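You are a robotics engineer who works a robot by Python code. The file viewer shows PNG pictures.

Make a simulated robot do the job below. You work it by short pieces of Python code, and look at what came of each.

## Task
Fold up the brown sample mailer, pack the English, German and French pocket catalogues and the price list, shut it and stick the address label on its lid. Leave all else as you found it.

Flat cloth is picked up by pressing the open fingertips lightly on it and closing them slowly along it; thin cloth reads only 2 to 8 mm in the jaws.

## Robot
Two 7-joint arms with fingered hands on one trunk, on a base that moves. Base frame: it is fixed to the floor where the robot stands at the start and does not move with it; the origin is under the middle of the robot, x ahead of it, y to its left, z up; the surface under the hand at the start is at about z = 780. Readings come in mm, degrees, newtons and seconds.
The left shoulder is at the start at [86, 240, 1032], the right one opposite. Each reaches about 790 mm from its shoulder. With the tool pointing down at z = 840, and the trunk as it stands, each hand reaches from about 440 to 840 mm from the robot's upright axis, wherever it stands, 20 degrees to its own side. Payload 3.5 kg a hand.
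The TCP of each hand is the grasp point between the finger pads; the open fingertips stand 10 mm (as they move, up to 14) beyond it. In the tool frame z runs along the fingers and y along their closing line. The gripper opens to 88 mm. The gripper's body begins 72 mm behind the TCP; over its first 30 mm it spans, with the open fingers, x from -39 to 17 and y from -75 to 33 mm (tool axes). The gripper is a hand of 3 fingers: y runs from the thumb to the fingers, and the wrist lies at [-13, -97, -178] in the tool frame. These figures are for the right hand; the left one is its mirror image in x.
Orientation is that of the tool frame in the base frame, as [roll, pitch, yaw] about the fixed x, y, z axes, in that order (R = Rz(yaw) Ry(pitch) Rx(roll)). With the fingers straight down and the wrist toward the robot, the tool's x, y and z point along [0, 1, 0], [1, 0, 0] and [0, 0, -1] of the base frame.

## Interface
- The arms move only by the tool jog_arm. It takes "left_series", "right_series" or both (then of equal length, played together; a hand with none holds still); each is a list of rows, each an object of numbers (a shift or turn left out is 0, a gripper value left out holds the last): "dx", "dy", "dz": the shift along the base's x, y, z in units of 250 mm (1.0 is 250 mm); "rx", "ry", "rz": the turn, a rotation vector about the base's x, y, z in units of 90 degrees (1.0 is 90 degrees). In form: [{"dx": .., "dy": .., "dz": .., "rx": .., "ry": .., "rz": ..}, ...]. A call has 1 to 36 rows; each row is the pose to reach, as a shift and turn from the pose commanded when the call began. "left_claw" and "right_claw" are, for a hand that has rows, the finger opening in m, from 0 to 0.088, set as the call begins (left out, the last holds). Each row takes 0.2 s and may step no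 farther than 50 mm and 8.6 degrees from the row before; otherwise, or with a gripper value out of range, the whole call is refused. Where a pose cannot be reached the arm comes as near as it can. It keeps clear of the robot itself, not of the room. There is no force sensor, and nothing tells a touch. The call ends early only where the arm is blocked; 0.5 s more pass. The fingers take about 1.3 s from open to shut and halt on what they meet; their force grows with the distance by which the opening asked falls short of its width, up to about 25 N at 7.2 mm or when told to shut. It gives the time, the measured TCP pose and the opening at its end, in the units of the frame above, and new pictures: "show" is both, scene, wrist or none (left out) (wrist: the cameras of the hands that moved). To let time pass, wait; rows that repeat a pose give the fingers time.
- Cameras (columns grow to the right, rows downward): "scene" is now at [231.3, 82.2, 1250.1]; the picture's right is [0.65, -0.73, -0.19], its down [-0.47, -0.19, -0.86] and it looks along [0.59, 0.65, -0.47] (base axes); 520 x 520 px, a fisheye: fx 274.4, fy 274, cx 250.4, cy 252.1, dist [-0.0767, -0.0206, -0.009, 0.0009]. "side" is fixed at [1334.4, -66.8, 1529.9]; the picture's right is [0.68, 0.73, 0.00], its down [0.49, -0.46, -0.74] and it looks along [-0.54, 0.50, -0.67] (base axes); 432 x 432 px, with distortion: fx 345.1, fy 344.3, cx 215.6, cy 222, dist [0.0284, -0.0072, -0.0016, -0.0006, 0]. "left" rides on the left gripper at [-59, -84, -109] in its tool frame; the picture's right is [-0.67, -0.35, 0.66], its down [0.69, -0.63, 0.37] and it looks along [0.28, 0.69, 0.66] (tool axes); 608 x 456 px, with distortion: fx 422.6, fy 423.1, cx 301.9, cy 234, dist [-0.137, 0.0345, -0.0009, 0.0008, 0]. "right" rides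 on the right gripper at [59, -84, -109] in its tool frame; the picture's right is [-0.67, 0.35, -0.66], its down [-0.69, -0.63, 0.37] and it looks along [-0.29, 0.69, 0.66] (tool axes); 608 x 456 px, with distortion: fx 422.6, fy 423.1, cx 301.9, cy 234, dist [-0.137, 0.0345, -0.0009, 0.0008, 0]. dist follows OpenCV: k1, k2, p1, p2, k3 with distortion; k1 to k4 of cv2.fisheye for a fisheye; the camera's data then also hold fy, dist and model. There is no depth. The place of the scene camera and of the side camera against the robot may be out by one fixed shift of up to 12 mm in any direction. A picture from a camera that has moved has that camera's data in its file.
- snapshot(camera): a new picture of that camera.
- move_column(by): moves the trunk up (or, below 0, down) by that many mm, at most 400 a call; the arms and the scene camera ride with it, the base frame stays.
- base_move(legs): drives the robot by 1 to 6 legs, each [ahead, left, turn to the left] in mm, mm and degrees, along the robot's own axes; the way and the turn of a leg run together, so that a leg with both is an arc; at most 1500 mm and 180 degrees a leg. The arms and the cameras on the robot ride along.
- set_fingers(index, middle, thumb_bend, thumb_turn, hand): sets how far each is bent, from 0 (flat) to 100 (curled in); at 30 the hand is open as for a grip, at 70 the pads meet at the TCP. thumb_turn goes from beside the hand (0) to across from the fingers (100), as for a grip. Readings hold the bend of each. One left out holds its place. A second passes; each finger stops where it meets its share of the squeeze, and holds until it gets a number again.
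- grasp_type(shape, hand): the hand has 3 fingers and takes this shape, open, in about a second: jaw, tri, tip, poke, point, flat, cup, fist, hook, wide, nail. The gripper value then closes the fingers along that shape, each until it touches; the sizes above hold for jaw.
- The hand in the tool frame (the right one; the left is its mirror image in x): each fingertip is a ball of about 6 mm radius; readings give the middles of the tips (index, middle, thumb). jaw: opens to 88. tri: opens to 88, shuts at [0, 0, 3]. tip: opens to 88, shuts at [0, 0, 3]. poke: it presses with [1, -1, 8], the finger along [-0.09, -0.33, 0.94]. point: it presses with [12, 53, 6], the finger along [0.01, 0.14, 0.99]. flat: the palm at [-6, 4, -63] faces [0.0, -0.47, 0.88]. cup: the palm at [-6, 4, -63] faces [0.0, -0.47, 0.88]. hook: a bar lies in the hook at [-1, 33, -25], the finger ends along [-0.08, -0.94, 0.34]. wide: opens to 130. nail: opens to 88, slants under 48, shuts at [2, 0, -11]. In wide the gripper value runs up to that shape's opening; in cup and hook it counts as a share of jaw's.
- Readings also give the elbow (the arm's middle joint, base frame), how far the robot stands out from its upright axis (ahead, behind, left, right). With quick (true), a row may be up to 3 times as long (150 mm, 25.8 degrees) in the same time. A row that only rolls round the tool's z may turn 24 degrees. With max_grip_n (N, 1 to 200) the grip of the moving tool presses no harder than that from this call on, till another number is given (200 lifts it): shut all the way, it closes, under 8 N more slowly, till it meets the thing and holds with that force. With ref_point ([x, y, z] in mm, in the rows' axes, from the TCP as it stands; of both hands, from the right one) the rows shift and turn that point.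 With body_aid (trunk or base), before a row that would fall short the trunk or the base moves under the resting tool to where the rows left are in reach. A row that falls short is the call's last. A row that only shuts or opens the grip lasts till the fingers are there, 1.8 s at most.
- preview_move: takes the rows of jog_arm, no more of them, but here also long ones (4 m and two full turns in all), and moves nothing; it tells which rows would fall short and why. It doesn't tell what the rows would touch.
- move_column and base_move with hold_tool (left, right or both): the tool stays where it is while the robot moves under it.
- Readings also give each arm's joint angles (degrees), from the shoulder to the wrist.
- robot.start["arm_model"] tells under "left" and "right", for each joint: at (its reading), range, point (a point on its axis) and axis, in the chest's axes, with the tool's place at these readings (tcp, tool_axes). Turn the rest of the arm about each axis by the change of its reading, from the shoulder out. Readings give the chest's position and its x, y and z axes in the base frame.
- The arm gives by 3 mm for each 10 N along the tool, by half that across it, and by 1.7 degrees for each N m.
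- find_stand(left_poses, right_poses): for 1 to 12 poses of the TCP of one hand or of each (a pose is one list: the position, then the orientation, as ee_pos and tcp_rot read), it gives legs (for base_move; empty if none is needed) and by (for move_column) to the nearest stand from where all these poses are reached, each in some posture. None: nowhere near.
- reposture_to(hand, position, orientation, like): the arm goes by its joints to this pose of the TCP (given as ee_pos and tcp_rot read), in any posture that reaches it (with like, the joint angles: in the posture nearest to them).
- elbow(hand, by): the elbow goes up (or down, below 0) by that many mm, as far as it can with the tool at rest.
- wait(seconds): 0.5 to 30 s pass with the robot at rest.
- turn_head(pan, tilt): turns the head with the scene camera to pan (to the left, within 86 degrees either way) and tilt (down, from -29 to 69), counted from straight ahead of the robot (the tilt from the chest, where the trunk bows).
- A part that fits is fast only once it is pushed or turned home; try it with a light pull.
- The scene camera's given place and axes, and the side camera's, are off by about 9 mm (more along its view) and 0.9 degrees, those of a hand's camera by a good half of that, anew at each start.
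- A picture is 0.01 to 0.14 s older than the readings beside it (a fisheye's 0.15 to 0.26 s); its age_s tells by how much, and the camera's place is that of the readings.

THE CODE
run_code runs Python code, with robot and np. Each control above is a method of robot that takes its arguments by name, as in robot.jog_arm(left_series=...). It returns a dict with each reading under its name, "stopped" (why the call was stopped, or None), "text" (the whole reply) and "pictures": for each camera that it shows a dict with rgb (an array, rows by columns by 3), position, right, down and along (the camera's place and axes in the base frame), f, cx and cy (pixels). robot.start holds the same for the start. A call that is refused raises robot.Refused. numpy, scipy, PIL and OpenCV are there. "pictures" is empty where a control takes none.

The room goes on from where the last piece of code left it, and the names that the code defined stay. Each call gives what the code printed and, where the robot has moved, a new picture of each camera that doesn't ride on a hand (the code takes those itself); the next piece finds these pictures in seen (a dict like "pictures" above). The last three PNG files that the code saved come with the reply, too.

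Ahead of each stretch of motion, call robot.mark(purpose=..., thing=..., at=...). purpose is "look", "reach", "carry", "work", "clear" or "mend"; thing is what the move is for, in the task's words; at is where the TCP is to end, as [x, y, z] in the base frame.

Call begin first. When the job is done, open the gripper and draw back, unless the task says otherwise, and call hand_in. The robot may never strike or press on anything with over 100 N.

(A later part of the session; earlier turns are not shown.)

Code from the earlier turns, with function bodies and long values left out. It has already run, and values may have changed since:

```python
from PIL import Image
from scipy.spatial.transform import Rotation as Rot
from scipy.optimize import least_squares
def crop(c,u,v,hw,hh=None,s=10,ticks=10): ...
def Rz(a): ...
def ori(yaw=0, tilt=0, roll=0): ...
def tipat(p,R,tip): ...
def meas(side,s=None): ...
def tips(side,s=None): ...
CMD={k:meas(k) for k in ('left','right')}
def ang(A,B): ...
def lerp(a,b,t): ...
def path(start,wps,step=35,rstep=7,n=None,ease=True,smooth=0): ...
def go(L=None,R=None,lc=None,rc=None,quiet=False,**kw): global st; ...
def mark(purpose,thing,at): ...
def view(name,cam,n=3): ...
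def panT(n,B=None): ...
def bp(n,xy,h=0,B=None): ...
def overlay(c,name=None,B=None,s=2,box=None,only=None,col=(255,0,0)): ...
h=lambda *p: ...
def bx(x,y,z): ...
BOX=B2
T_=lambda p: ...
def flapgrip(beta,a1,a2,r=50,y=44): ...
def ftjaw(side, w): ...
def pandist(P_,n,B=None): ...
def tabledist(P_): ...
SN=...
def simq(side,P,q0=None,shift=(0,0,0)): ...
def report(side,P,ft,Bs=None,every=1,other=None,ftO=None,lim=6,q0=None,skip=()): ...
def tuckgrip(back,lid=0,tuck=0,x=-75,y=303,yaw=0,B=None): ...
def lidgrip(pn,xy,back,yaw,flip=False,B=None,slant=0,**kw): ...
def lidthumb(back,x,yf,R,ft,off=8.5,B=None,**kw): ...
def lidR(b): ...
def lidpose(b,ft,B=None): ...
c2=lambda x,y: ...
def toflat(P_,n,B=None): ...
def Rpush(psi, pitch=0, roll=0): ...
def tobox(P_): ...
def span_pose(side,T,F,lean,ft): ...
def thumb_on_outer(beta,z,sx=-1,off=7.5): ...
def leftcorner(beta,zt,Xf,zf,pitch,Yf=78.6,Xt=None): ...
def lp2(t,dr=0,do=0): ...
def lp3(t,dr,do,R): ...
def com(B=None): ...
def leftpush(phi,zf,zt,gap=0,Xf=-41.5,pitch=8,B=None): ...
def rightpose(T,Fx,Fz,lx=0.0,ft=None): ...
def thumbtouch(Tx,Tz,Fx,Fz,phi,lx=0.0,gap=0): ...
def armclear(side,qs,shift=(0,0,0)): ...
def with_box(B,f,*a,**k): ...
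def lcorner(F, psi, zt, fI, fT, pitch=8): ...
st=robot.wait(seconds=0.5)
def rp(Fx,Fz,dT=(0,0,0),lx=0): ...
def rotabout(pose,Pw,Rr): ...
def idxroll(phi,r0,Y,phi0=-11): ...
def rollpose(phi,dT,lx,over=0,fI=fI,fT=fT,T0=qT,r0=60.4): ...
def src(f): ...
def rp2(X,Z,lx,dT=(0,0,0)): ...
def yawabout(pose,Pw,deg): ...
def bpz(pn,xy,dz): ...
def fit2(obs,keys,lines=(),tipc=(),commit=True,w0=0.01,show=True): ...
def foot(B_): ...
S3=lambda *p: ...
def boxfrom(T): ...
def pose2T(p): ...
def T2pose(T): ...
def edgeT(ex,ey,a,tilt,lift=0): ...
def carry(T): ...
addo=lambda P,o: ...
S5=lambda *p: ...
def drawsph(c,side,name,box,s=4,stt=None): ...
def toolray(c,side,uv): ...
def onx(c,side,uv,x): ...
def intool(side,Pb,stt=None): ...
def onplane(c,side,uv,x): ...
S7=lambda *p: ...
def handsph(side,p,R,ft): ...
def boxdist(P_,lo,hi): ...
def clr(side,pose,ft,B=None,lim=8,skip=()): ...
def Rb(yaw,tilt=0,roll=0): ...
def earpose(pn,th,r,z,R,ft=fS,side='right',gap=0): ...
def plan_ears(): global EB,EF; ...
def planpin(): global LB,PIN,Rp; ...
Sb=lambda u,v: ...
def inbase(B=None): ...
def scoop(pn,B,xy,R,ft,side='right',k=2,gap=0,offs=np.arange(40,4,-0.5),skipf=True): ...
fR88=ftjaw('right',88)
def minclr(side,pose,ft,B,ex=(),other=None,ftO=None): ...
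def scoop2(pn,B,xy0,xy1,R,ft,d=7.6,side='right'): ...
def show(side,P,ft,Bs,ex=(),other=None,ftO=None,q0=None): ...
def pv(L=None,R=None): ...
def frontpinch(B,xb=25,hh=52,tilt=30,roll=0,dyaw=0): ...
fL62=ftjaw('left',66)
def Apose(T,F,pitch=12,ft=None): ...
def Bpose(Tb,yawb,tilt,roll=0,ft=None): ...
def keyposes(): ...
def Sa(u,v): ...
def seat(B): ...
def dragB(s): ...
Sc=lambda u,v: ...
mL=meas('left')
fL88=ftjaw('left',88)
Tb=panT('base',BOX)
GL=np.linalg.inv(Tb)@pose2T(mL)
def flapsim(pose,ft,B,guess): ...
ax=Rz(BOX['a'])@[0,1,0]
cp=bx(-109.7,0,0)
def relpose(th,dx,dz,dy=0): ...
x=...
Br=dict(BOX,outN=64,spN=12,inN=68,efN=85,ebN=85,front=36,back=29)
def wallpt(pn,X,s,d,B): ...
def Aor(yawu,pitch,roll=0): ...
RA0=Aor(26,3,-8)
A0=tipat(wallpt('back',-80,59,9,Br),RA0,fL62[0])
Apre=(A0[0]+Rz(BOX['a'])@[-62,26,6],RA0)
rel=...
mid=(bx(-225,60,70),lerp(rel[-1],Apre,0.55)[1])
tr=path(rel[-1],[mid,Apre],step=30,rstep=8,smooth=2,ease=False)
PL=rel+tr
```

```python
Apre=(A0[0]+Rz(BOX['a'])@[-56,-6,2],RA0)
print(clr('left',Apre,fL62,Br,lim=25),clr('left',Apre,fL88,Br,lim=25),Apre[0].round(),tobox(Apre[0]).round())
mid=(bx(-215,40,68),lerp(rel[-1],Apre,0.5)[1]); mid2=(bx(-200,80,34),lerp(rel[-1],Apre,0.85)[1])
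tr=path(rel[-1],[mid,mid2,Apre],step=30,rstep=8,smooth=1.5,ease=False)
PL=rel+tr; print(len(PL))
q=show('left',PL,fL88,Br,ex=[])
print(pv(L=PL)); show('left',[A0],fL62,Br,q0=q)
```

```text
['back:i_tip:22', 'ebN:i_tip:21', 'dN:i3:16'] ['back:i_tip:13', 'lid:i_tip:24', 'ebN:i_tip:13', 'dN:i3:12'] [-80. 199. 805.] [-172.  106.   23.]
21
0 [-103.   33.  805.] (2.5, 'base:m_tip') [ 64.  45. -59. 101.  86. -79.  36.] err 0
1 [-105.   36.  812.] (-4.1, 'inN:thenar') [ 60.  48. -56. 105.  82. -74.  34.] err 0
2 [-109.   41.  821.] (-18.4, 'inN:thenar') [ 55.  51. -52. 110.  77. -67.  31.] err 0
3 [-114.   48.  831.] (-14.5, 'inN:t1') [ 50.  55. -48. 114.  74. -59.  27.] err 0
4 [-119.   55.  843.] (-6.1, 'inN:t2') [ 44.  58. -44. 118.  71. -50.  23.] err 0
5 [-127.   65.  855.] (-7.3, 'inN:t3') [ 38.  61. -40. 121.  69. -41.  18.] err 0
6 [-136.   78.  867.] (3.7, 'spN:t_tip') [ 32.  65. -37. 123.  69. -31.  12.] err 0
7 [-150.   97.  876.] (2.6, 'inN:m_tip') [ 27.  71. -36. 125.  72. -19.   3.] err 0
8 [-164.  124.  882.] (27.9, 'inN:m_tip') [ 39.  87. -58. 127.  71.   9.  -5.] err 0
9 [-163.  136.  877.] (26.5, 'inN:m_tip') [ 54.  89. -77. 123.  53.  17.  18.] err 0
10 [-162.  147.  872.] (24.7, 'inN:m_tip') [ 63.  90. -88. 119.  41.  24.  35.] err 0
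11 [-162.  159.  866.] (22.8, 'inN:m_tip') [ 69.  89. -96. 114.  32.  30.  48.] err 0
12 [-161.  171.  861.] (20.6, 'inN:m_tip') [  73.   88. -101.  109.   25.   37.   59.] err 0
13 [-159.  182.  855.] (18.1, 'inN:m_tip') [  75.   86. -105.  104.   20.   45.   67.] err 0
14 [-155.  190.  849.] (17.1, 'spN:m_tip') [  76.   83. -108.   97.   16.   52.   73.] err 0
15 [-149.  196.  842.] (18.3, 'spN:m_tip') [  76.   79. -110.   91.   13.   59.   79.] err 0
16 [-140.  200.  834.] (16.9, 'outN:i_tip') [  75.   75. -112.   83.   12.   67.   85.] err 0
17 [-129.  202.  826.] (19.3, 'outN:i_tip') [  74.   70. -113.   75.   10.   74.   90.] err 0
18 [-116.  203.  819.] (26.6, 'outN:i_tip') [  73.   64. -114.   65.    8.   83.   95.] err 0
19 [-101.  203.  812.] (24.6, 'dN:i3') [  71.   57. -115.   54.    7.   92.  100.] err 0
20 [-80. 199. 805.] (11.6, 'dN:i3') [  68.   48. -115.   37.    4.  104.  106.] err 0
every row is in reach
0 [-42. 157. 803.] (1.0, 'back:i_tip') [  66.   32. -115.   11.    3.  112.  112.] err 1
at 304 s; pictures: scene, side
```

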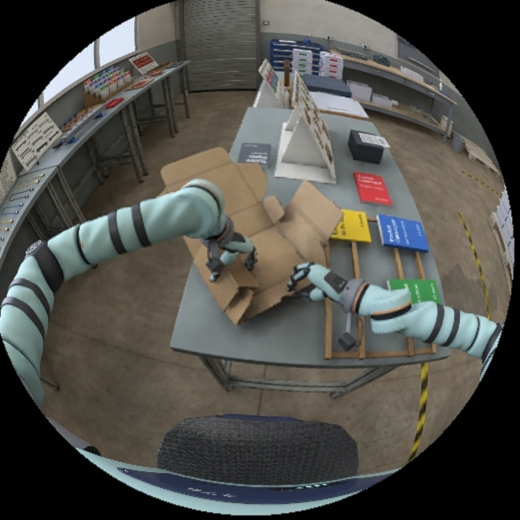

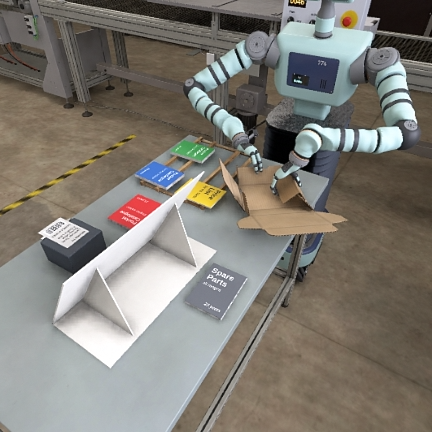

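```python
print(robot.start['arm_model']['left'].keys() if isinstance(robot.start['arm_model']['left'],dict) else '')
am=robot.start['arm_model']
for s_ in ('left','right'):
    print([ (np.round(j['range']).tolist()) for j in (am[s_]['joints'] if 'joints' in am[s_] else [v for v in am[s_].values() if isinstance(v,dict) and 'range' in v])])
RA0=Aor(38,0,-8); A0=tipat(wallpt('back',-80,59,9,Br),RA0,fL62[0])
Apre=(A0[0]+Rz(BOX['a'])@[-56,-2,2],RA0)
mid=(bx(-215,40,68),lerp(rel[-1],Apre,0.5)[1]); mid2=(bx(-200,80,34),lerp(rel[-1],Apre,0.85)[1])
tr=path(rel[-1],[mid,mid2,Apre],step=30,rstep=8,smooth=1.5,ease=False)
PL=rel+tr; q=simq('left',PL)[-1][0]; print(q.round())
Bup=dict(Br,front=90,back=90)
Ak,Bk=keyposes()
print([tobox(A0[0]+RA0@f).round() for f in fL62],clr('left',A0,fL62,Br))
show('left',[A0]+path(A0,Ak[1:],step=30),fL62,Bup,q0=q)
B0p=tipat(wallpt('front',-68,52,9,Br),ori(78+BOX['a'],38,0),fR88[2])
print([tobox(B0p[0]+B0p[1]@f).round() for f in fR88],clr('right',B0p,fR88,Br))
show('right',path(CMD['right'],[B0p]+Bk[1:],step=40,rstep=14),fR88,Bup)
```

```text
dict_keys(['at', 'range', 'point', 'axis', 'slides', 'tcp', 'tool_axes'])
[]
[]
[  66.   57. -110.   56.   18.   85.  107.]
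[array([-80., 127.,  21.]), array([-80., 125.,   7.]), array([-141.,   79.,   26.])] ['back:i_tip:1', 'lid:i4:4', 'dN:i3:7', 'table:m_tip:3']
0 [-46. 150. 803.] (3.2, 'table:m_tip') [  68.   49. -110.   50.   21.   81.  111.] err 0
1 [-51. 145. 809.] (7.7, 'outN:t_tip') [  69.   51. -109.   53.   20.   80.  109.] err 0
2 [-63. 137. 819.] (5.3, 'outN:t_tip') [  71.   53. -109.   59.   18.   77.  104.] err 0
3 [-74. 128. 829.] (2.8, 'outN:t_tip') [  73.   56. -109.   65.   17.   74.   99.] err 0
4 [-79. 121. 834.] (-1.2, 'outN:t_tip') [  73.   59. -107.   72.   21.   67.   96.] err 0
5 [-80. 117. 834.] (-6.5, 'outN:t_tip') [  71.   63. -104.   80.   30.   58.   93.] err 0
6 [-81. 113. 834.] (-5.0, 'outN:t3') [ 67.  65. -99.  87.  40.  49.  86.] err 0
7 [-82. 108. 834.] (-8.5, 'outN:t3') [ 62.  67. -93.  93.  52.  42.  77.] err 0
8 [-82. 106. 834.] (-6.5, 'outN:t3') [ 59.  67. -89.  96.  59.  39.  70.] err 0
[array([-57., -40.,  83.]), array([-43., -42.,  83.]), array([ -68., -118.,   23.])] ['front:t3:-8']
0 [-145.  -73.  818.] (-6.0, 'front:m4') [ 39.  48. -58. 120.  10. -35.  73.] err 0
1 [-154.  -38.  827.] (8.5, 'front:i4') [ 34.  34. -56. 123.   2. -58.  76.] err 0
2 [-163.   -2.  837.] (14.0, 'inN:i_pip') [ 30.  19. -59. 120. -11. -75.  78.] err 0
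3 [-147.   19.  863.] (10.3, 'front:t_tip') [ 36.  21. -59. 118. -13. -66.  79.] err 0
4 [-138.   24.  866.] (3.3, 'front:t_tip') [ 37.  15. -57. 116.  -6. -76.  76.] err 0
5 [-134.   21.  858.] (4.5, 'front:t_tip') [ 36.   5. -52. 112.   1. -93.  73.] err 0
6 [-132.   23.  848.] (1.3, 'inN:thenar') [  37.   -0.  -45.  109.   14. -102.   68.] err 0
7 [-132.   26.  839.] (-2.5, 'inN:thenar') [  39.   -5.  -36.  104.   29. -109.   62.] err 0
8 [-132.   29.  829.] (-0.3, 'inN:thenar') [  42.  -10.  -27.   96.   41. -118.   59.] err 0
9 [-135.   33.  822.] (-2.4, 'front:t3') [  47.  -14.  -19.   86.   53. -126.   56.] err 0
10 [-143.   38.  819.] (-3.8, 'front:t3') [  52.  -16.  -13.   77.   63. -132.   51.] err 0
11 [-147.   41.  818.] (-5.1, 'front:t3') [  56.  -16.  -10.   71.   68. -135.   49.] err 0
at 304 s; pictures: none, as the robot has not moved
```

```python
print(np.round(am['left']['range']).tolist(),np.round(am['right']['range']).tolist())
print([minclr('left',p,fL88,Br) for p in PL[8:]])
t=pv(L=PL); print(t)
if 'every row is in reach' in t:
    mark('mend','sample mailer: let the left flap open and go to the back wall',Apre[0])
    go(L=PL,lc=88)
    BOX.update(Br)
    cs=view('s3','scene'); cd=view('d3','side'); cr=view('r3','right'); cl=view('l3','left')
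    overlay(cs,'a.png',BOX,5,(120,122,350,322)); overlay(cl,'b.png',BOX,2); overlay(cr,'c.png',BOX,2)
```

```text
[[-66.0, 170.0], [-23.0, 147.0], [-147.0, 147.0], [2.0, 144.0], [-164.0, 164.0], [-164.0, 164.0], [-172.0, 172.0]] [[-66.0, 170.0], [-23.0, 147.0], [-147.0, 147.0], [2.0, 144.0], [-164.0, 164.0], [-164.0, 164.0], [-172.0, 172.0]]
[(27.9, 'inN:m_tip'), (27.2, 'inN:m_tip'), (26.2, 'inN:m_tip'), (24.8, 'inN:m_tip'), (23.2, 'inN:m_tip'), (21.3, 'inN:m_tip'), (20.7, 'spN:m_tip'), (22.4, 'spN:i_tip'), (22.4, 'outN:i_tip'), (26.2, 'outN:i_tip'), (34.2, 'outN:i_tip'), (25.3, 'dN:i4'), (12.4, 'dN:i4')]
every row is in reach
  >> left joints allow a turn about the tool's z of: [40.0, -60.0]
left tcp [-80.4 191.2 806.6] off [ 0.2 -2.6  1.2] ang 0.4 w 87.8 q [  66.   59. -107.   60.   17.   82.  108.] elbow [-316.  387. 1027.]
    tips [[-33.6, 177.0, 804.8], [-34.6, 174.8, 790.3], [-128.1, 204.2, 813.6]] tool [[-5.3, 48.7, 1.0], [9.1, 50.4, 3.3], [0.2, -49.9, 0.4]] [30.0, 30.0, 30.0, 97.0]
right tcp [-137.4  -91.2  816.6] off [ 2.9 -0.5  3.3] ang 0.6 w 1.5 q [ 43.  56. -61. 118.  12. -21.  71.] elbow [-350. -504.  962.]
    tips [[-138.1, -85.8, 818.0], [-126.3, -92.5, 815.4], [-141.1, -94.3, 811.1]] tool [[4.3, 3.2, 1.7], [-9.2, 5.9, 2.3], [-0.6, -7.0, 2.1]] [71.0, 70.0, 68.0, 100.0]
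at 308 s; pictures: scene, side, a.png, b.png, c.png
```

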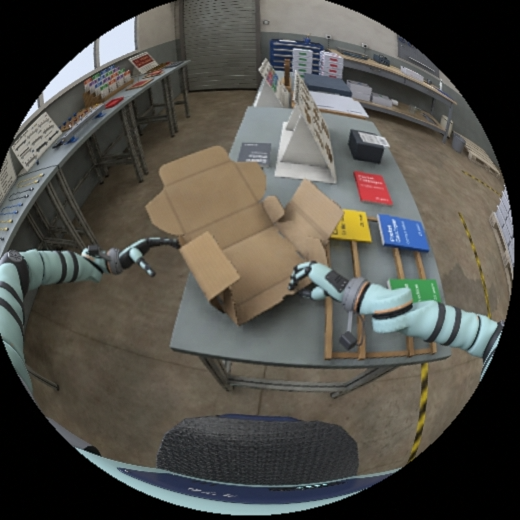

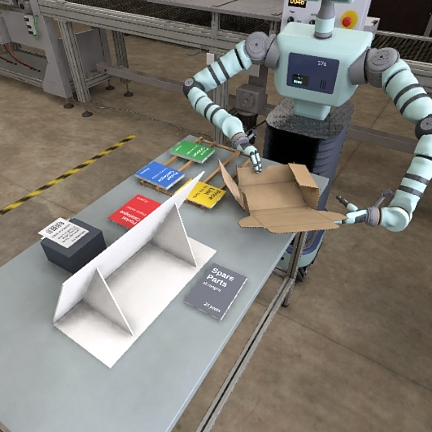

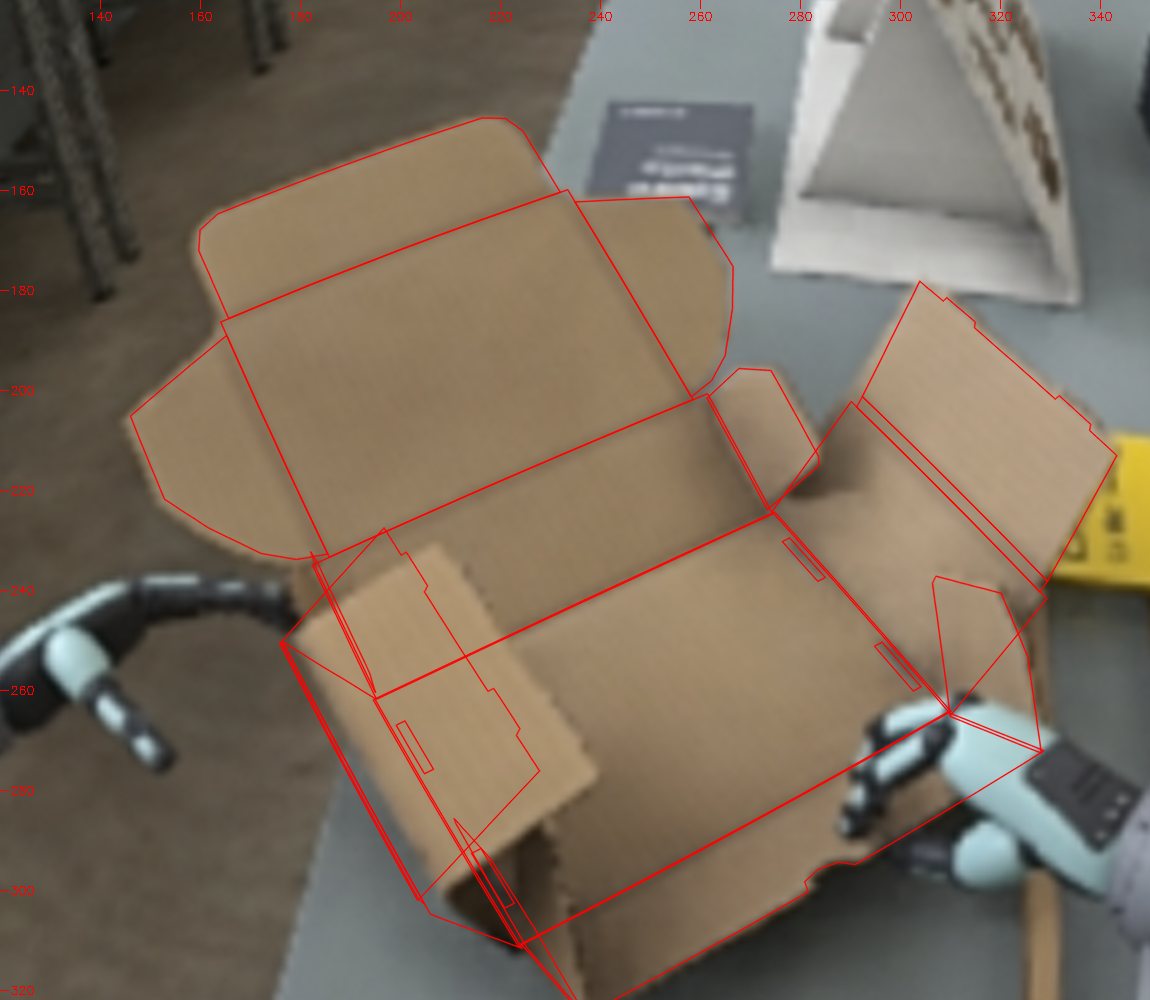

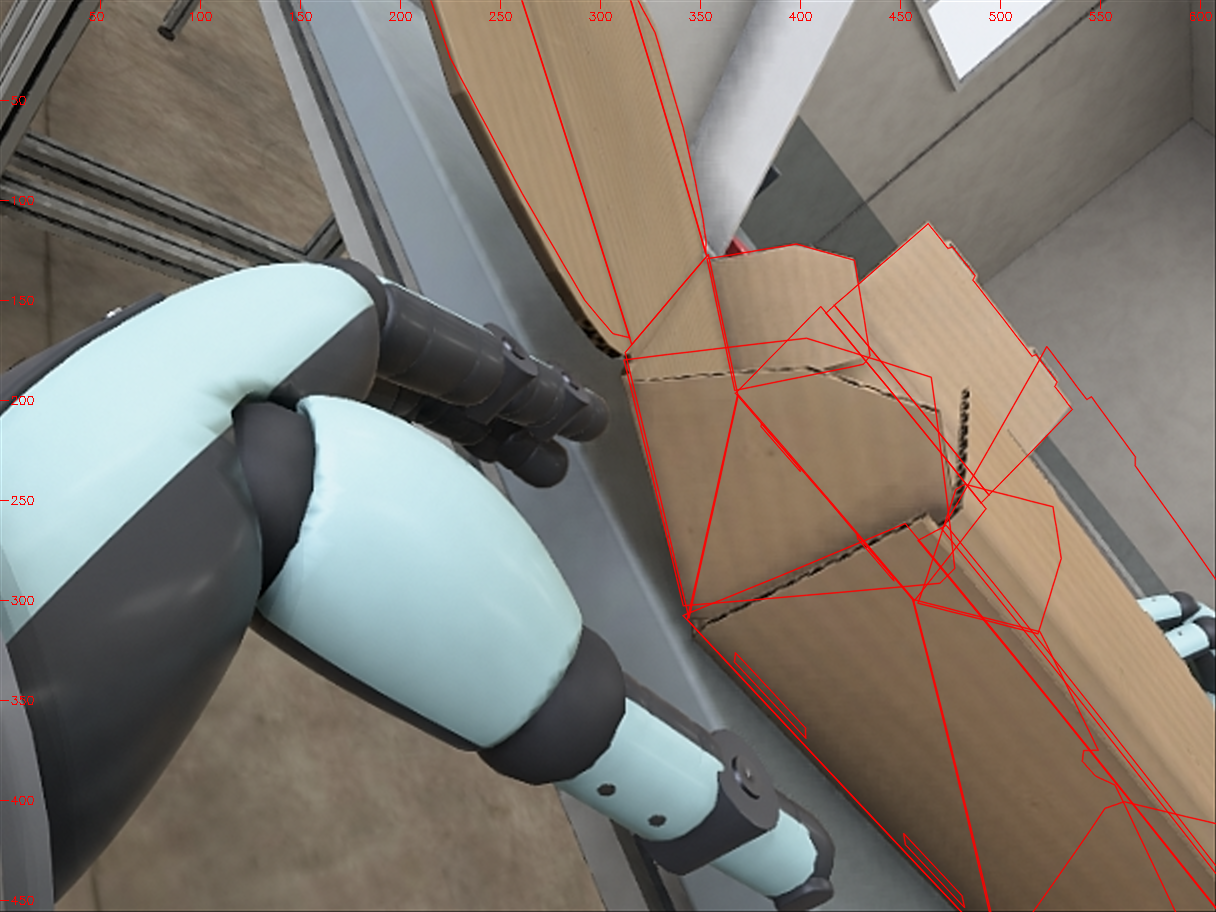

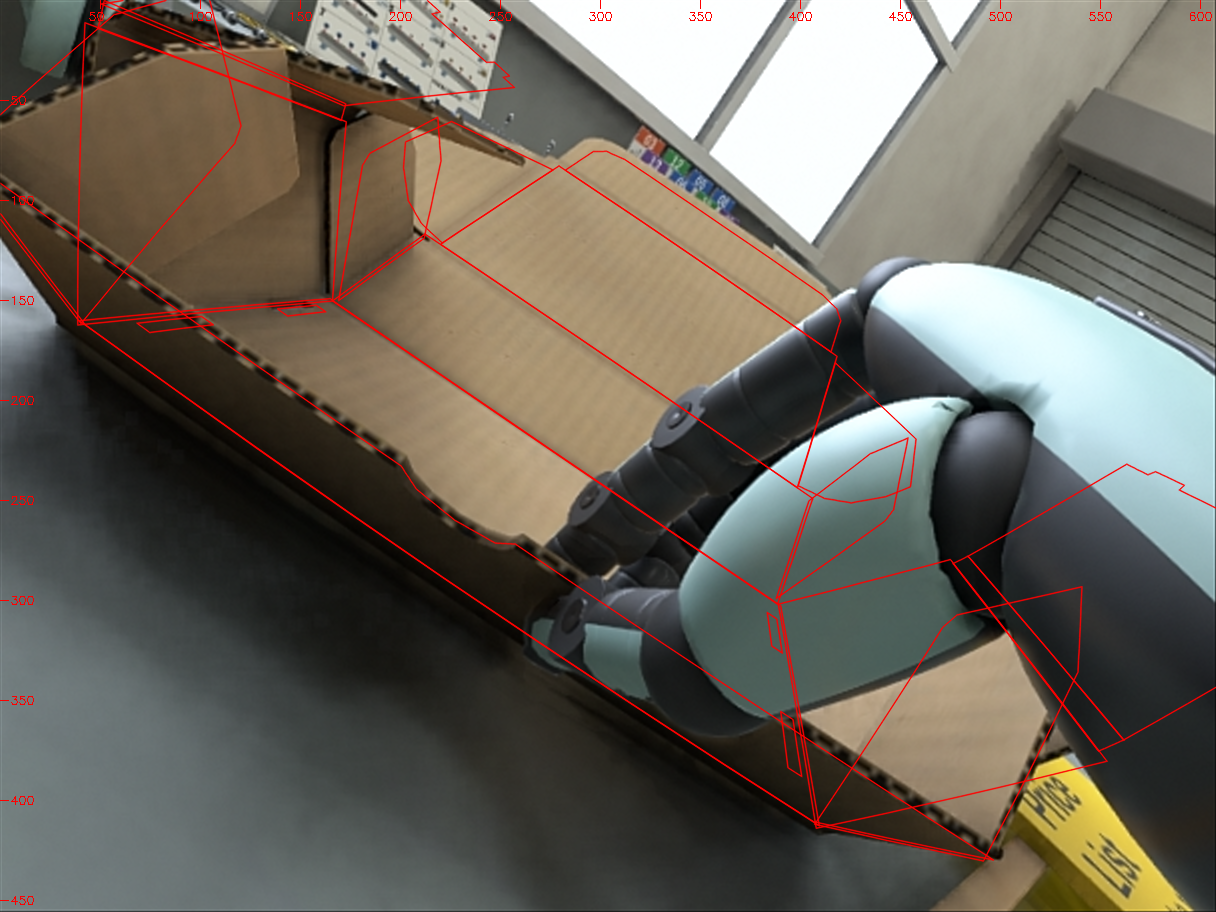

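```python
obs=[(cs,('outN',(-109.7,-72.5),-1),Sa(520,950)),(cs,('base',(109.7,71.3),0),Sa(772,513)),
(cs,('inF',(254.2,66),0),Sa(922,286)),(cs,('inF',(254.2,-66),0),Sa(1117,455)),(cs,('dF',(160,252),0),Sa(688,199)),(cs,('dN',(-160,252),0),Sa(124,420)),
(cs,('inN',(-254.2,-66),-2),Sa(598,776)),(cs,('inN',(-254.2,66),-2),Sa(437,543)),(cs,('outN',(-179.7,-72.5),-1),Sa(443,897)),
(cl,('outN',(-109.7,72.5),-2),h(695,636)),(cl,('outN',(-179.7,72.5),-1),h(925,515)),(cl,('inN',(-254.2,66),-1),h(966,392)),(cl,('ebN',(-174.7,124),-1),h(938,410)),(cl,('ebN',(-150,137),-1),h(812,369)),(cl,('ebN',(-108.2,139.5),-1),h(630,380)),
(cl,('back',(108.2,141.3),0),h(709,258)),(cl,('inF',(254.2,66),0),h(928,222)),(cl,('ebF',(174.7,124),0),h(853,259)),
(cr,('front',(108.2,-140.5),-1),h(1000,856)),(cr,('base',(108.2,-71.3),-2),h(818,830)),(cr,('base',(-109.7,-72.5),-2),h(58,318)),(cr,('inN',(-254.2,66),-1),h(526,162)),(cr,('efN',(-174.7,-76),0),h(300,178)),(cr,('efN',(-174.7,-124),0),h(287,50)),(cr,('efN',(-150,-137),-1),h(158,46)),(cr,('base',(-109.7,71.3),0),h(330,298))]
B=fit2(obs,['x','y','a','front','back','lid','outN','spN','inN','efN','ebN','outF','spF','ebF'])
overlay(cs,'a.png',BOX,5,(120,122,350,322)); overlay(cl,'b.png',BOX,2); overlay(cr,'c.png',BOX,2);
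```

```text
{'x': -66.1, 'y': -3.2, 'a': -52.8, 'front': 38.2, 'back': 28.5, 'lid': -1.7, 'outN': 72.2, 'spN': 10.8, 'inN': 84.8, 'efN': 105.4, 'ebN': 73.6, 'outF': 53.6, 'spF': 6.4, 'ebF': 79.7} resid [[0.9, 1.4], [0.2, 0.4], [-0.4, -0.9], [0.5, -0.0], [-0.5, -0.5], [0.2, 0.3], [0.3, 1.2], [0.0, 0.8], [2.2, 2.3], [-2.9, -0.5], [0.9, 0.3], [0.7, -0.9], [1.3, 1.1], [-1.4, -2.5], [0.0, -1.8], [-0.3, -0.4], [0.5, 1.1], [-0.3, 0.7], [0.7, 0.9], [-4.4, 0.7], [1.4, 5.3], [-0.5, 0.9], [-1.2, 3.5], [-3.0, -1.1], [1.7, 0.9], [-4.0, -0.8]] []
at 308 s; pictures: a.png, b.png, c.png
```

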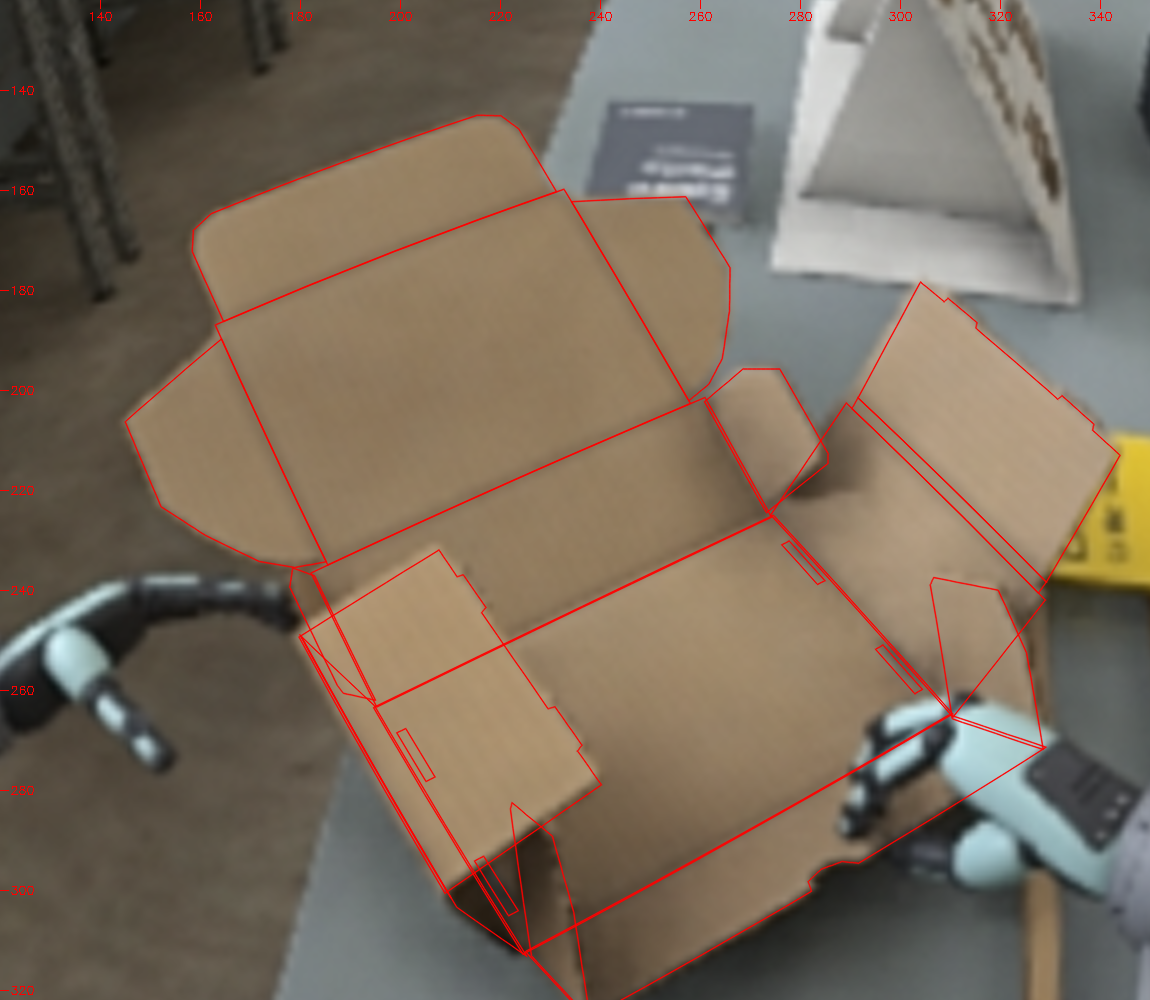

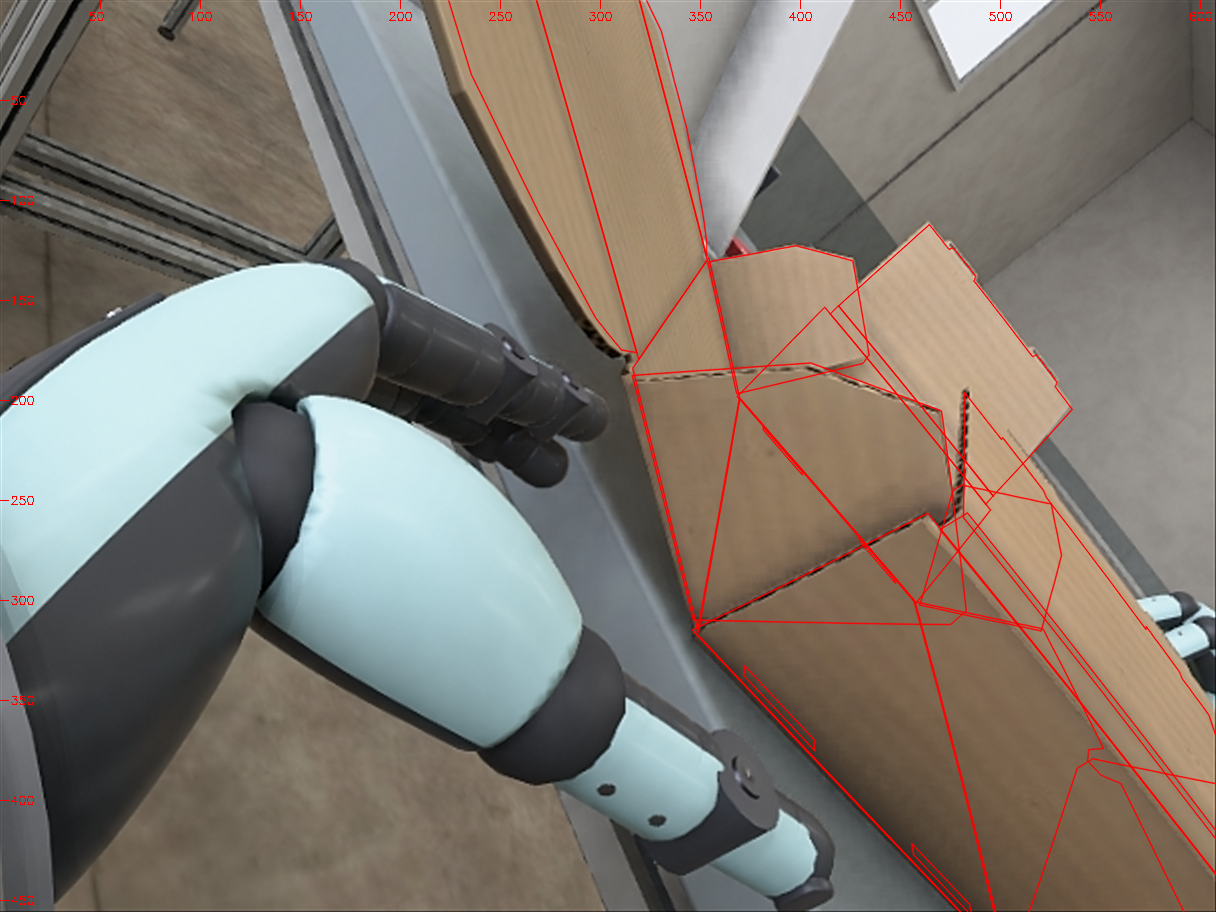

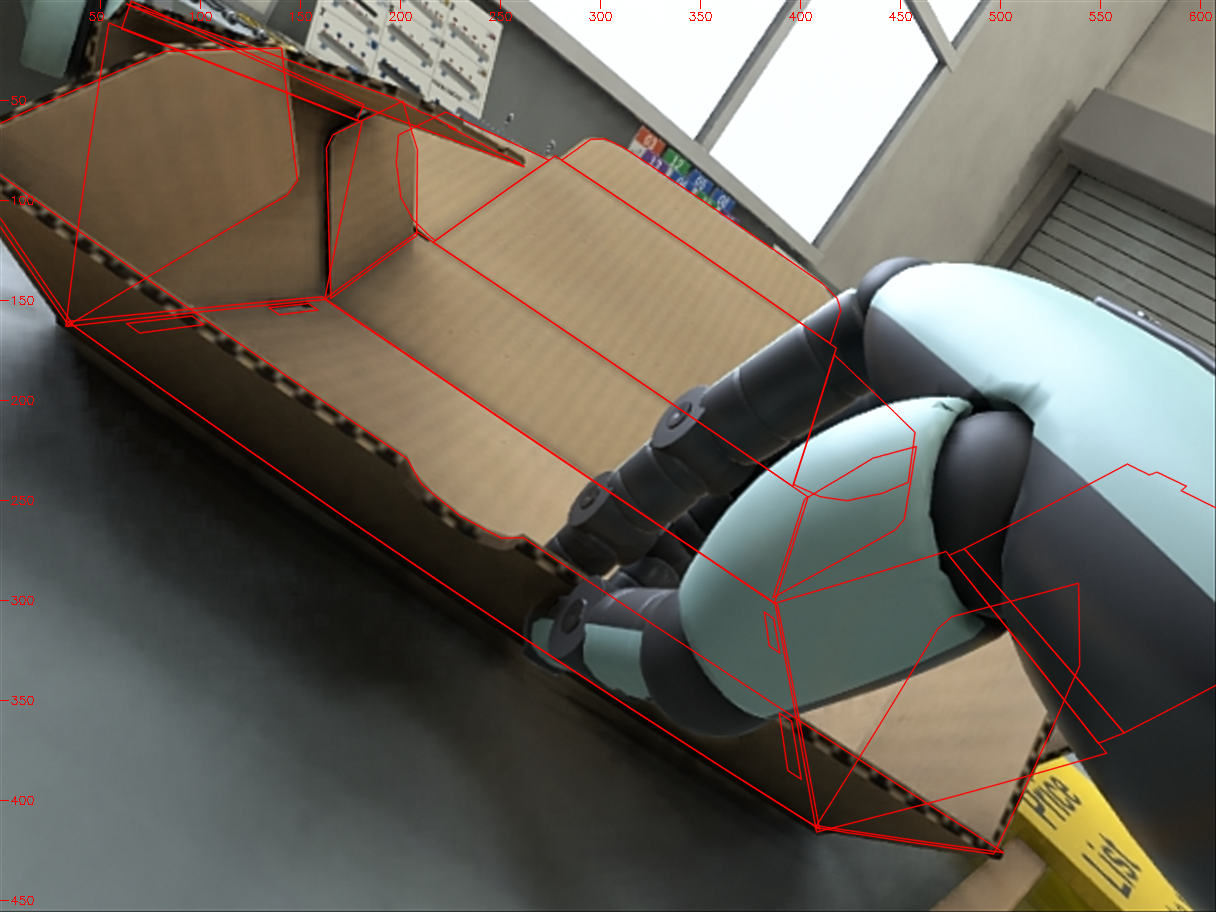

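```python
Rbx=lambda: Rz(BOX['a'])
def earP(th,X=-80,s=56,n=-8.5,beta=15,psi=20,w=24):
    t=np.radians(th); es=np.array([0,np.cos(t),np.sin(t)]); N=np.array([0,-np.sin(t),np.cos(t)]); ex=np.array([1.,0,0])
    b=np.radians(beta); u=-N*np.cos(b)+ex*np.sin(b); z=ex*np.cos(b)+N*np.sin(b); z=z*np.cos(np.radians(psi))-es*np.sin(np.radians(psi))
    R=Rbx()@np.c_[np.cross(u,z),u,z]; f=ftjaw('left',w)
    F=np.array([X,71.3,-1])+es*s+N*(n+1)
    return tipat(bx(*F),R,(f[0]+f[1])/2)
def earangle(pose,ft,B,pn='ebN',side='left'):
    c,r_=handsph(side,pose[0],pose[1],ft)
    for a_ in np.arange(70,178,1.):
        if (pandist(c,pn,dict(B,**{pn:a_}))-r_).min()>-0.2 and a_>=B.get('_amin',70): 
            T=panT(pn,dict(B,**{pn:a_})); hh=(T[:3,:3].T@(c[-1]-T[:3,3]))[2]
            if hh<0: return a_
    return 178
f24=ftjaw('left',24)
for psi in (12,20,28):
  for th in (28.5,40,50,56):
    B=dict(BOX,back=th); p=earP(th,psi=psi); B['ebN']=earangle(p,f24,B)
    print(psi,th,B['ebN'],[tobox(p[0]+p[1]@f).round().tolist() for f in f24],clr('left',p,f24,B,lim=7))
```

```text
12 28.5 137.0 [[-79.0, 130.0, 23.0], [-81.0, 118.0, 15.0], [-89.0, 109.0, 51.0]] ['back:i_tip:0', 'lid:i_tip:3', 'ebN:t_tip:-0', 'table:m4:5']
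12 40 137.0 [[-79.0, 124.0, 34.0], [-81.0, 114.0, 24.0], [-89.0, 98.0, 58.0]] ['back:i_tip:0', 'lid:i_tip:3', 'ebN:t_tip:-0']
12 50 137.0 [[-79.0, 117.0, 43.0], [-81.0, 109.0, 32.0], [-89.0, 87.0, 61.0]] ['back:i_tip:0', 'lid:i_tip:3', 'ebN:t_tip:-0']
12 56 137.0 [[-79.0, 112.0, 47.0], [-81.0, 105.0, 35.0], [-89.0, 81.0, 63.0]] ['back:i_tip:0', 'lid:i_tip:3', 'ebN:t_tip:-0', 'outN:t2:7']
20 28.5 138.0 [[-78.0, 130.0, 23.0], [-82.0, 119.0, 15.0], [-89.0, 109.0, 51.0]] ['back:i_tip:-0', 'lid:i_tip:3', 'ebN:t_tip:0']
20 40 138.0 [[-78.0, 124.0, 34.0], [-82.0, 114.0, 24.0], [-89.0, 98.0, 58.0]] ['back:i_tip:-0', 'lid:i_tip:3', 'ebN:t_tip:0']
20 50 138.0 [[-78.0, 117.0, 43.0], [-82.0, 109.0, 32.0], [-89.0, 87.0, 61.0]] ['back:i_tip:-0', 'lid:i_tip:3', 'ebN:t_tip:0']
20 56 138.0 [[-78.0, 112.0, 47.0], [-82.0, 106.0, 35.0], [-89.0, 80.0, 63.0]] ['back:i_tip:-0', 'lid:i_tip:3', 'ebN:t_tip:0']
28 28.5 138.0 [[-77.0, 129.0, 23.0], [-83.0, 119.0, 15.0], [-89.0, 109.0, 51.0]] ['back:i_tip:-0', 'lid:i_tip:4', 'ebN:t_tip:0', 'dN:b4:2']
28 40 138.0 [[-77.0, 123.0, 34.0], [-83.0, 115.0, 25.0], [-89.0, 98.0, 58.0]] ['back:i_tip:-0', 'lid:i_tip:4', 'ebN:t_tip:0', 'dN:b4:2']
28 50 138.0 [[-77.0, 116.0, 42.0], [-83.0, 110.0, 32.0], [-89.0, 87.0, 61.0]] ['back:i_tip:-0', 'lid:i_tip:4', 'ebN:t_tip:0', 'dN:b4:2']
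28 56 138.0 [[-77.0, 112.0, 47.0], [-83.0, 106.0, 36.0], [-89.0, 80.0, 63.0]] ['back:i_tip:-0', 'lid:i_tip:4', 'ebN:t_tip:0', 'dN:b4:2']
at 308 s; pictures: none, as the robot has not moved
```

```python
E0=earP(28.5,s=54,n=-10); Epre=(E0[0]+Rbx()@[-52,2,-4],E0[1])
PL=path(CMD['left'],[(bx(-178,108,28),lerp(CMD['left'],Epre,0.5)[1]),Epre],step=25,rstep=8,smooth=1)
print(len(PL)); 
fl=[ftjaw('left',max(24,88-13*i)) for i in range(len(PL))]
q=show('left',PL,fl,BOX)
Rp=ori(BOX['a']+82,26,0); PIN=tipat(bx(0,-38,6.5),Rp,fR88[2])
c0=CMD['right']; es=Rbx()@[0,-0.79,0.62]
w1=(c0[0]+es*22+[0,0,6],c0[1]); w2=(w1[0]+Rbx()@[-5,18,44],lerp(c0,PIN,0.4)[1]); w3=(PIN[0]+Rbx()@[3,-28,50],PIN[1]); w4=(PIN[0]+[0,0,10],PIN[1])
PR=[c0,lerp(c0,w1,0.3),w1]+path(w1,[w2,w3,w4],step=30,smooth=0.7,ease=False)+[(PIN[0]+[0,0,2],PIN[1]),(PIN[0]+[0,0,-4.5],PIN[1])]
fr=[ftjaw('right',min(88,2+13*(i+1))) for i in range(len(PR))]
print(len(PR)); show('right',PR,fr,BOX);
```

```text
9
0 [-81. 195. 806.] (13.2, 'dN:i4') [  66.   59. -108.   60.   19.   80.  111.] err 0
1 [-83. 198. 807.] (20.4, 'dN:i_tip') [  67.   62. -110.   66.   23.   74.  117.] err 0
2 [-85. 200. 809.] (27.2, 'dN:i_tip') [  69.   65. -112.   71.   26.   69.  122.] err 0
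3 [-85. 202. 810.] (32.9, 'dN:i_tip') [  71.   67. -114.   75.   30.   64.  128.] err 0
4 [-82. 200. 810.] (34.6, 'dN:i_tip') [  73.   68. -116.   79.   34.   58.  134.] err 0
5 [-75. 195. 811.] (31.6, 'dN:i_tip') [  76.   69. -118.   82.   37.   53.  141.] err 0
6 [-67. 189. 811.] (25.8, 'dN:i_tip') [  79.   68. -120.   84.   41.   47.  148.] err 0
7 [-59. 182. 811.] (20.7, 'dN:i_tip') [  82.   68. -122.   86.   44.   42.  155.] err 0
8 [-55. 179. 811.] (17.6, 'ebN:t_tip') [  84.   67. -124.   87.   45.   40.  159.] err 0
12
0 [-140.  -91.  813.] (3.8, 'front:m_tip') [ 44.  55. -62. 117.  13. -22.  71.] err 0
1 [-144.  -94.  819.] (11.2, 'front:m_tip') [ 43.  56. -61. 119.  13. -23.  72.] err 0
2 [-154. -101.  833.] (19.3, 'front:t_tip') [ 43.  59. -60. 123.  14. -24.  73.] err 0
3 [-148.  -93.  858.] (19.8, 'front:t_tip') [ 46.  57. -59. 127.  19. -39.  77.] err 0
4 [-137.  -81.  872.] (23.0, 'front:t_tip') [ 50.  53. -59. 128.  24. -52.  80.] err 0
5 [-120.  -64.  871.] (18.2, 'front:t_tip') [ 53.  48. -60. 125.  25. -61.  82.] err 0
6 [-101.  -46.  867.] (25.5, 'front:t_tip') [ 55.  41. -61. 120.  25. -68.  83.] err 0
7 [-83. -28. 860.] (35.6, 'front:t_tip') [ 57.  35. -61. 114.  25. -73.  84.] err 0
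8 [-69. -15. 844.] (32.0, 'base:t_tip') [ 58.  32. -63. 109.  22. -71.  84.] err 0
9 [-58.  -4. 822.] (10.0, 'base:t_tip') [ 58.  29. -64. 102.  19. -66.  84.] err 0
10 [-58.  -4. 814.] (2.0, 'base:t_tip') [ 58.  29. -65. 102.  17. -65.  84.] err 0
11 [-58.  -4. 807.] (-4.5, 'base:t_tip') [ 57.  29. -65. 101.  16. -64.  84.] err 0
at 308 s; pictures: none, as the robot has not moved
```

```python
PL=path(CMD['left'],[(bx(-178,108,28),lerp(CMD['left'],Epre,0.5)[1]),Epre],n=len(PR),smooth=0.5)
PE=path(Epre,[E0],step=10)
show('left',PE+[earP(t,s=54) for t in (40,52)],f24,BOX,q0=q)
t=pv(L=PL+PE,R=PR+[PR[-1]]*len(PE)); print(t)
if 'every row is in reach' in t:
    mark('reach','sample mailer: pin its floor and reach for the back-left ear',PIN[0])
    go(L=PL,R=PR,lc=24,rc=88)
    cl=view('l4','left'); cs=view('s4','scene')
    overlay(cs,'a.png',BOX,5,(120,122,350,322)); overlay(cl,'b.png',BOX,2)
```

```text
0 [-52. 176. 812.] (13.3, 'ebN:t_tip') [  84.   67. -124.   86.   45.   40.  159.] err 0
1 [-47. 169. 812.] (4.8, 'ebN:t_tip') [  85.   66. -123.   86.   46.   39.  160.] err 0
2 [-42. 162. 813.] (-3.7, 'ebN:t_tip') [  85.   65. -123.   86.   47.   38.  160.] err 0
3 [-37. 155. 814.] (-2.8, 'ebN:t_tip') [  85.   64. -123.   85.   48.   37.  161.] err 0
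4 [-32. 147. 814.] (-7.1, 'ebN:t3') [  85.   63. -122.   85.   48.   36.  161.] err 0
5 [-27. 140. 815.] (-3.4, 'ebN:t3') [  86.   62. -122.   84.   49.   36.  161.] err 0
6 [-25. 137. 815.] (-3.1, 'ebN:t2') [  86.   61. -122.   84.   49.   35.  162.] err 0
7 [-32. 132. 825.] (-8.1, 'ebN:t2') [  80.   67. -110.   92.   60.   23.  143.] err 0
8 [-40. 126. 832.] (-8.5, 'ebN:t2') [ 60.  70. -80.  98.  86.   5. 104.] err 0
every row is in reach
  >> left joints allow a turn about the tool's z of: [120.0, -10.0]
  >> right joints allow a turn about the tool's z of: [70.0, -170.0]
left tcp [-55.6 177.7 813.6] off [-1.  -1.7  2.3] ang 0.2 w 25.2 q [  85.   68. -124.   89.   47.   39.  158.] elbow [-309.  399. 1120.]
    tips [[-40.9, 177.6, 800.8], [-53.3, 174.5, 794.0], [-65.6, 175.6, 830.3]] tool [[-5.3, 18.5, 2.7], [9.1, 17.6, 2.7], [-0.1, -19.6, 0.7]] [59.0, 59.0, 59.0, 100.0]
right tcp [-55.   -4.6 809.1] off [ 2.6 -0.1  1.9] ang 0.4 w 87.9 q [ 58.  30. -66. 102.  17. -65.  85.] elbow [-276. -372.  940.]
    tips [[-17.9, 21.7, 827.7], [-10.3, 9.7, 826.4], [-93.8, -27.4, 786.3]] tool [[4.9, 48.8, 2.8], [-9.3, 48.9, 4.4], [-0.9, -50.4, 1.0]] [30.0, 30.0, 30.0, 97.0]
at 312 s; pictures: scene, side, a.png, b.png
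```

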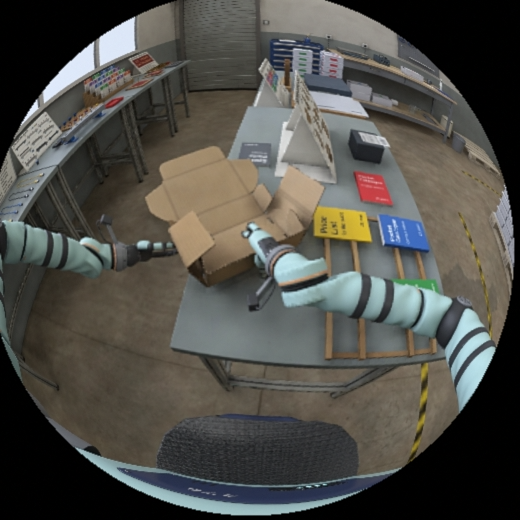

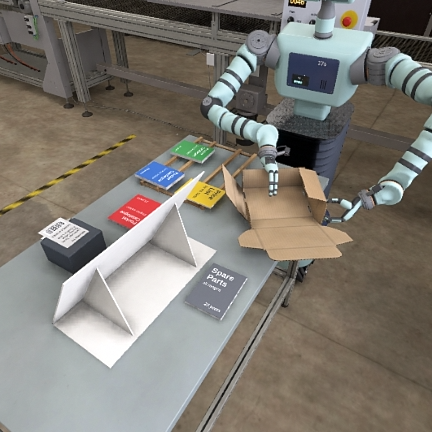

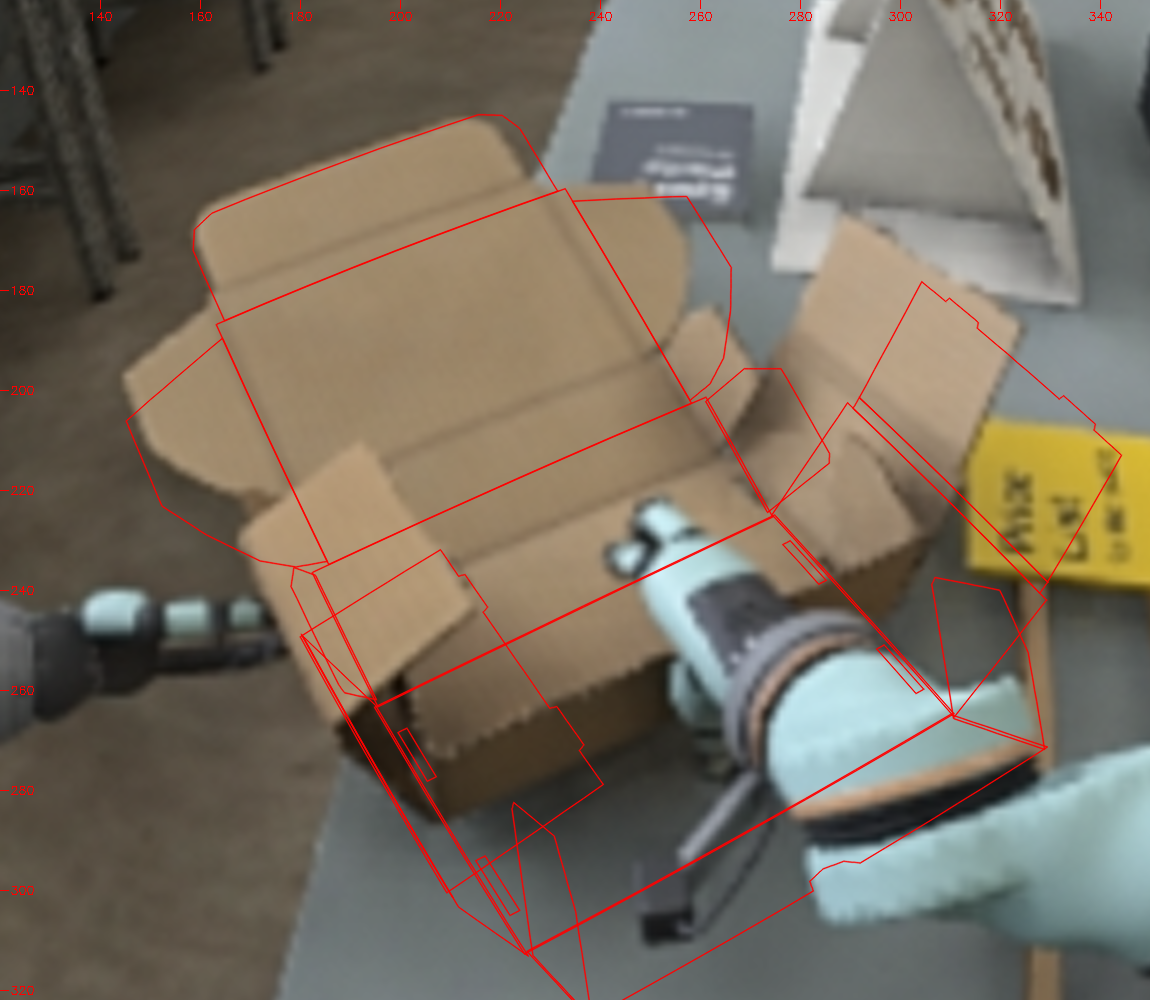

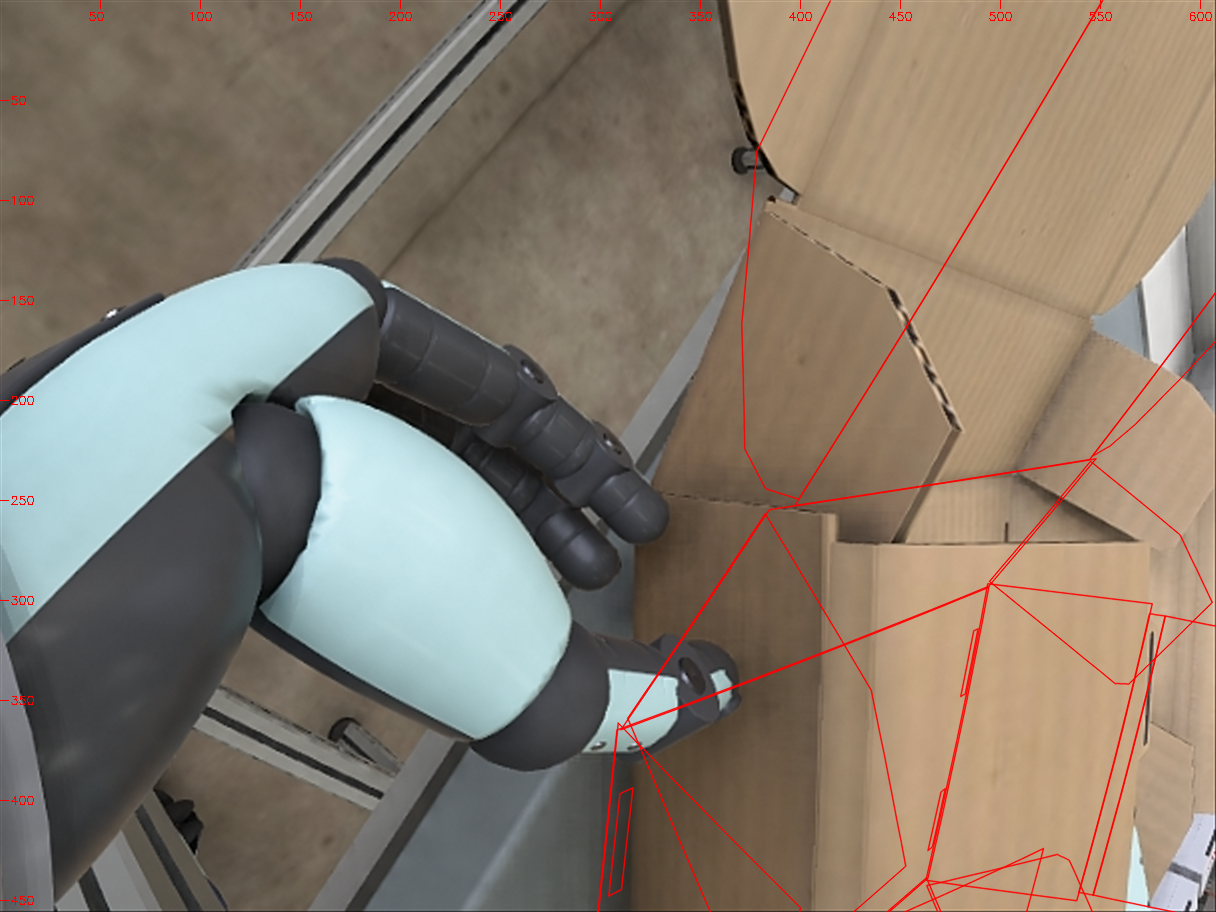

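```python
cd=view('d4','side'); cr=view('r4','right')
Image.fromarray(crop(cs,235,222,115,100,5,ticks=20)).save('a.png')
Image.fromarray(crop(cd,295,210,80,60,7,ticks=20)).save('b.png')
Image.fromarray(crop(cr,304,228,304,228,2,ticks=50)).save('c.png')
```

```text
at 312 s; pictures: a.png, b.png, c.png
```

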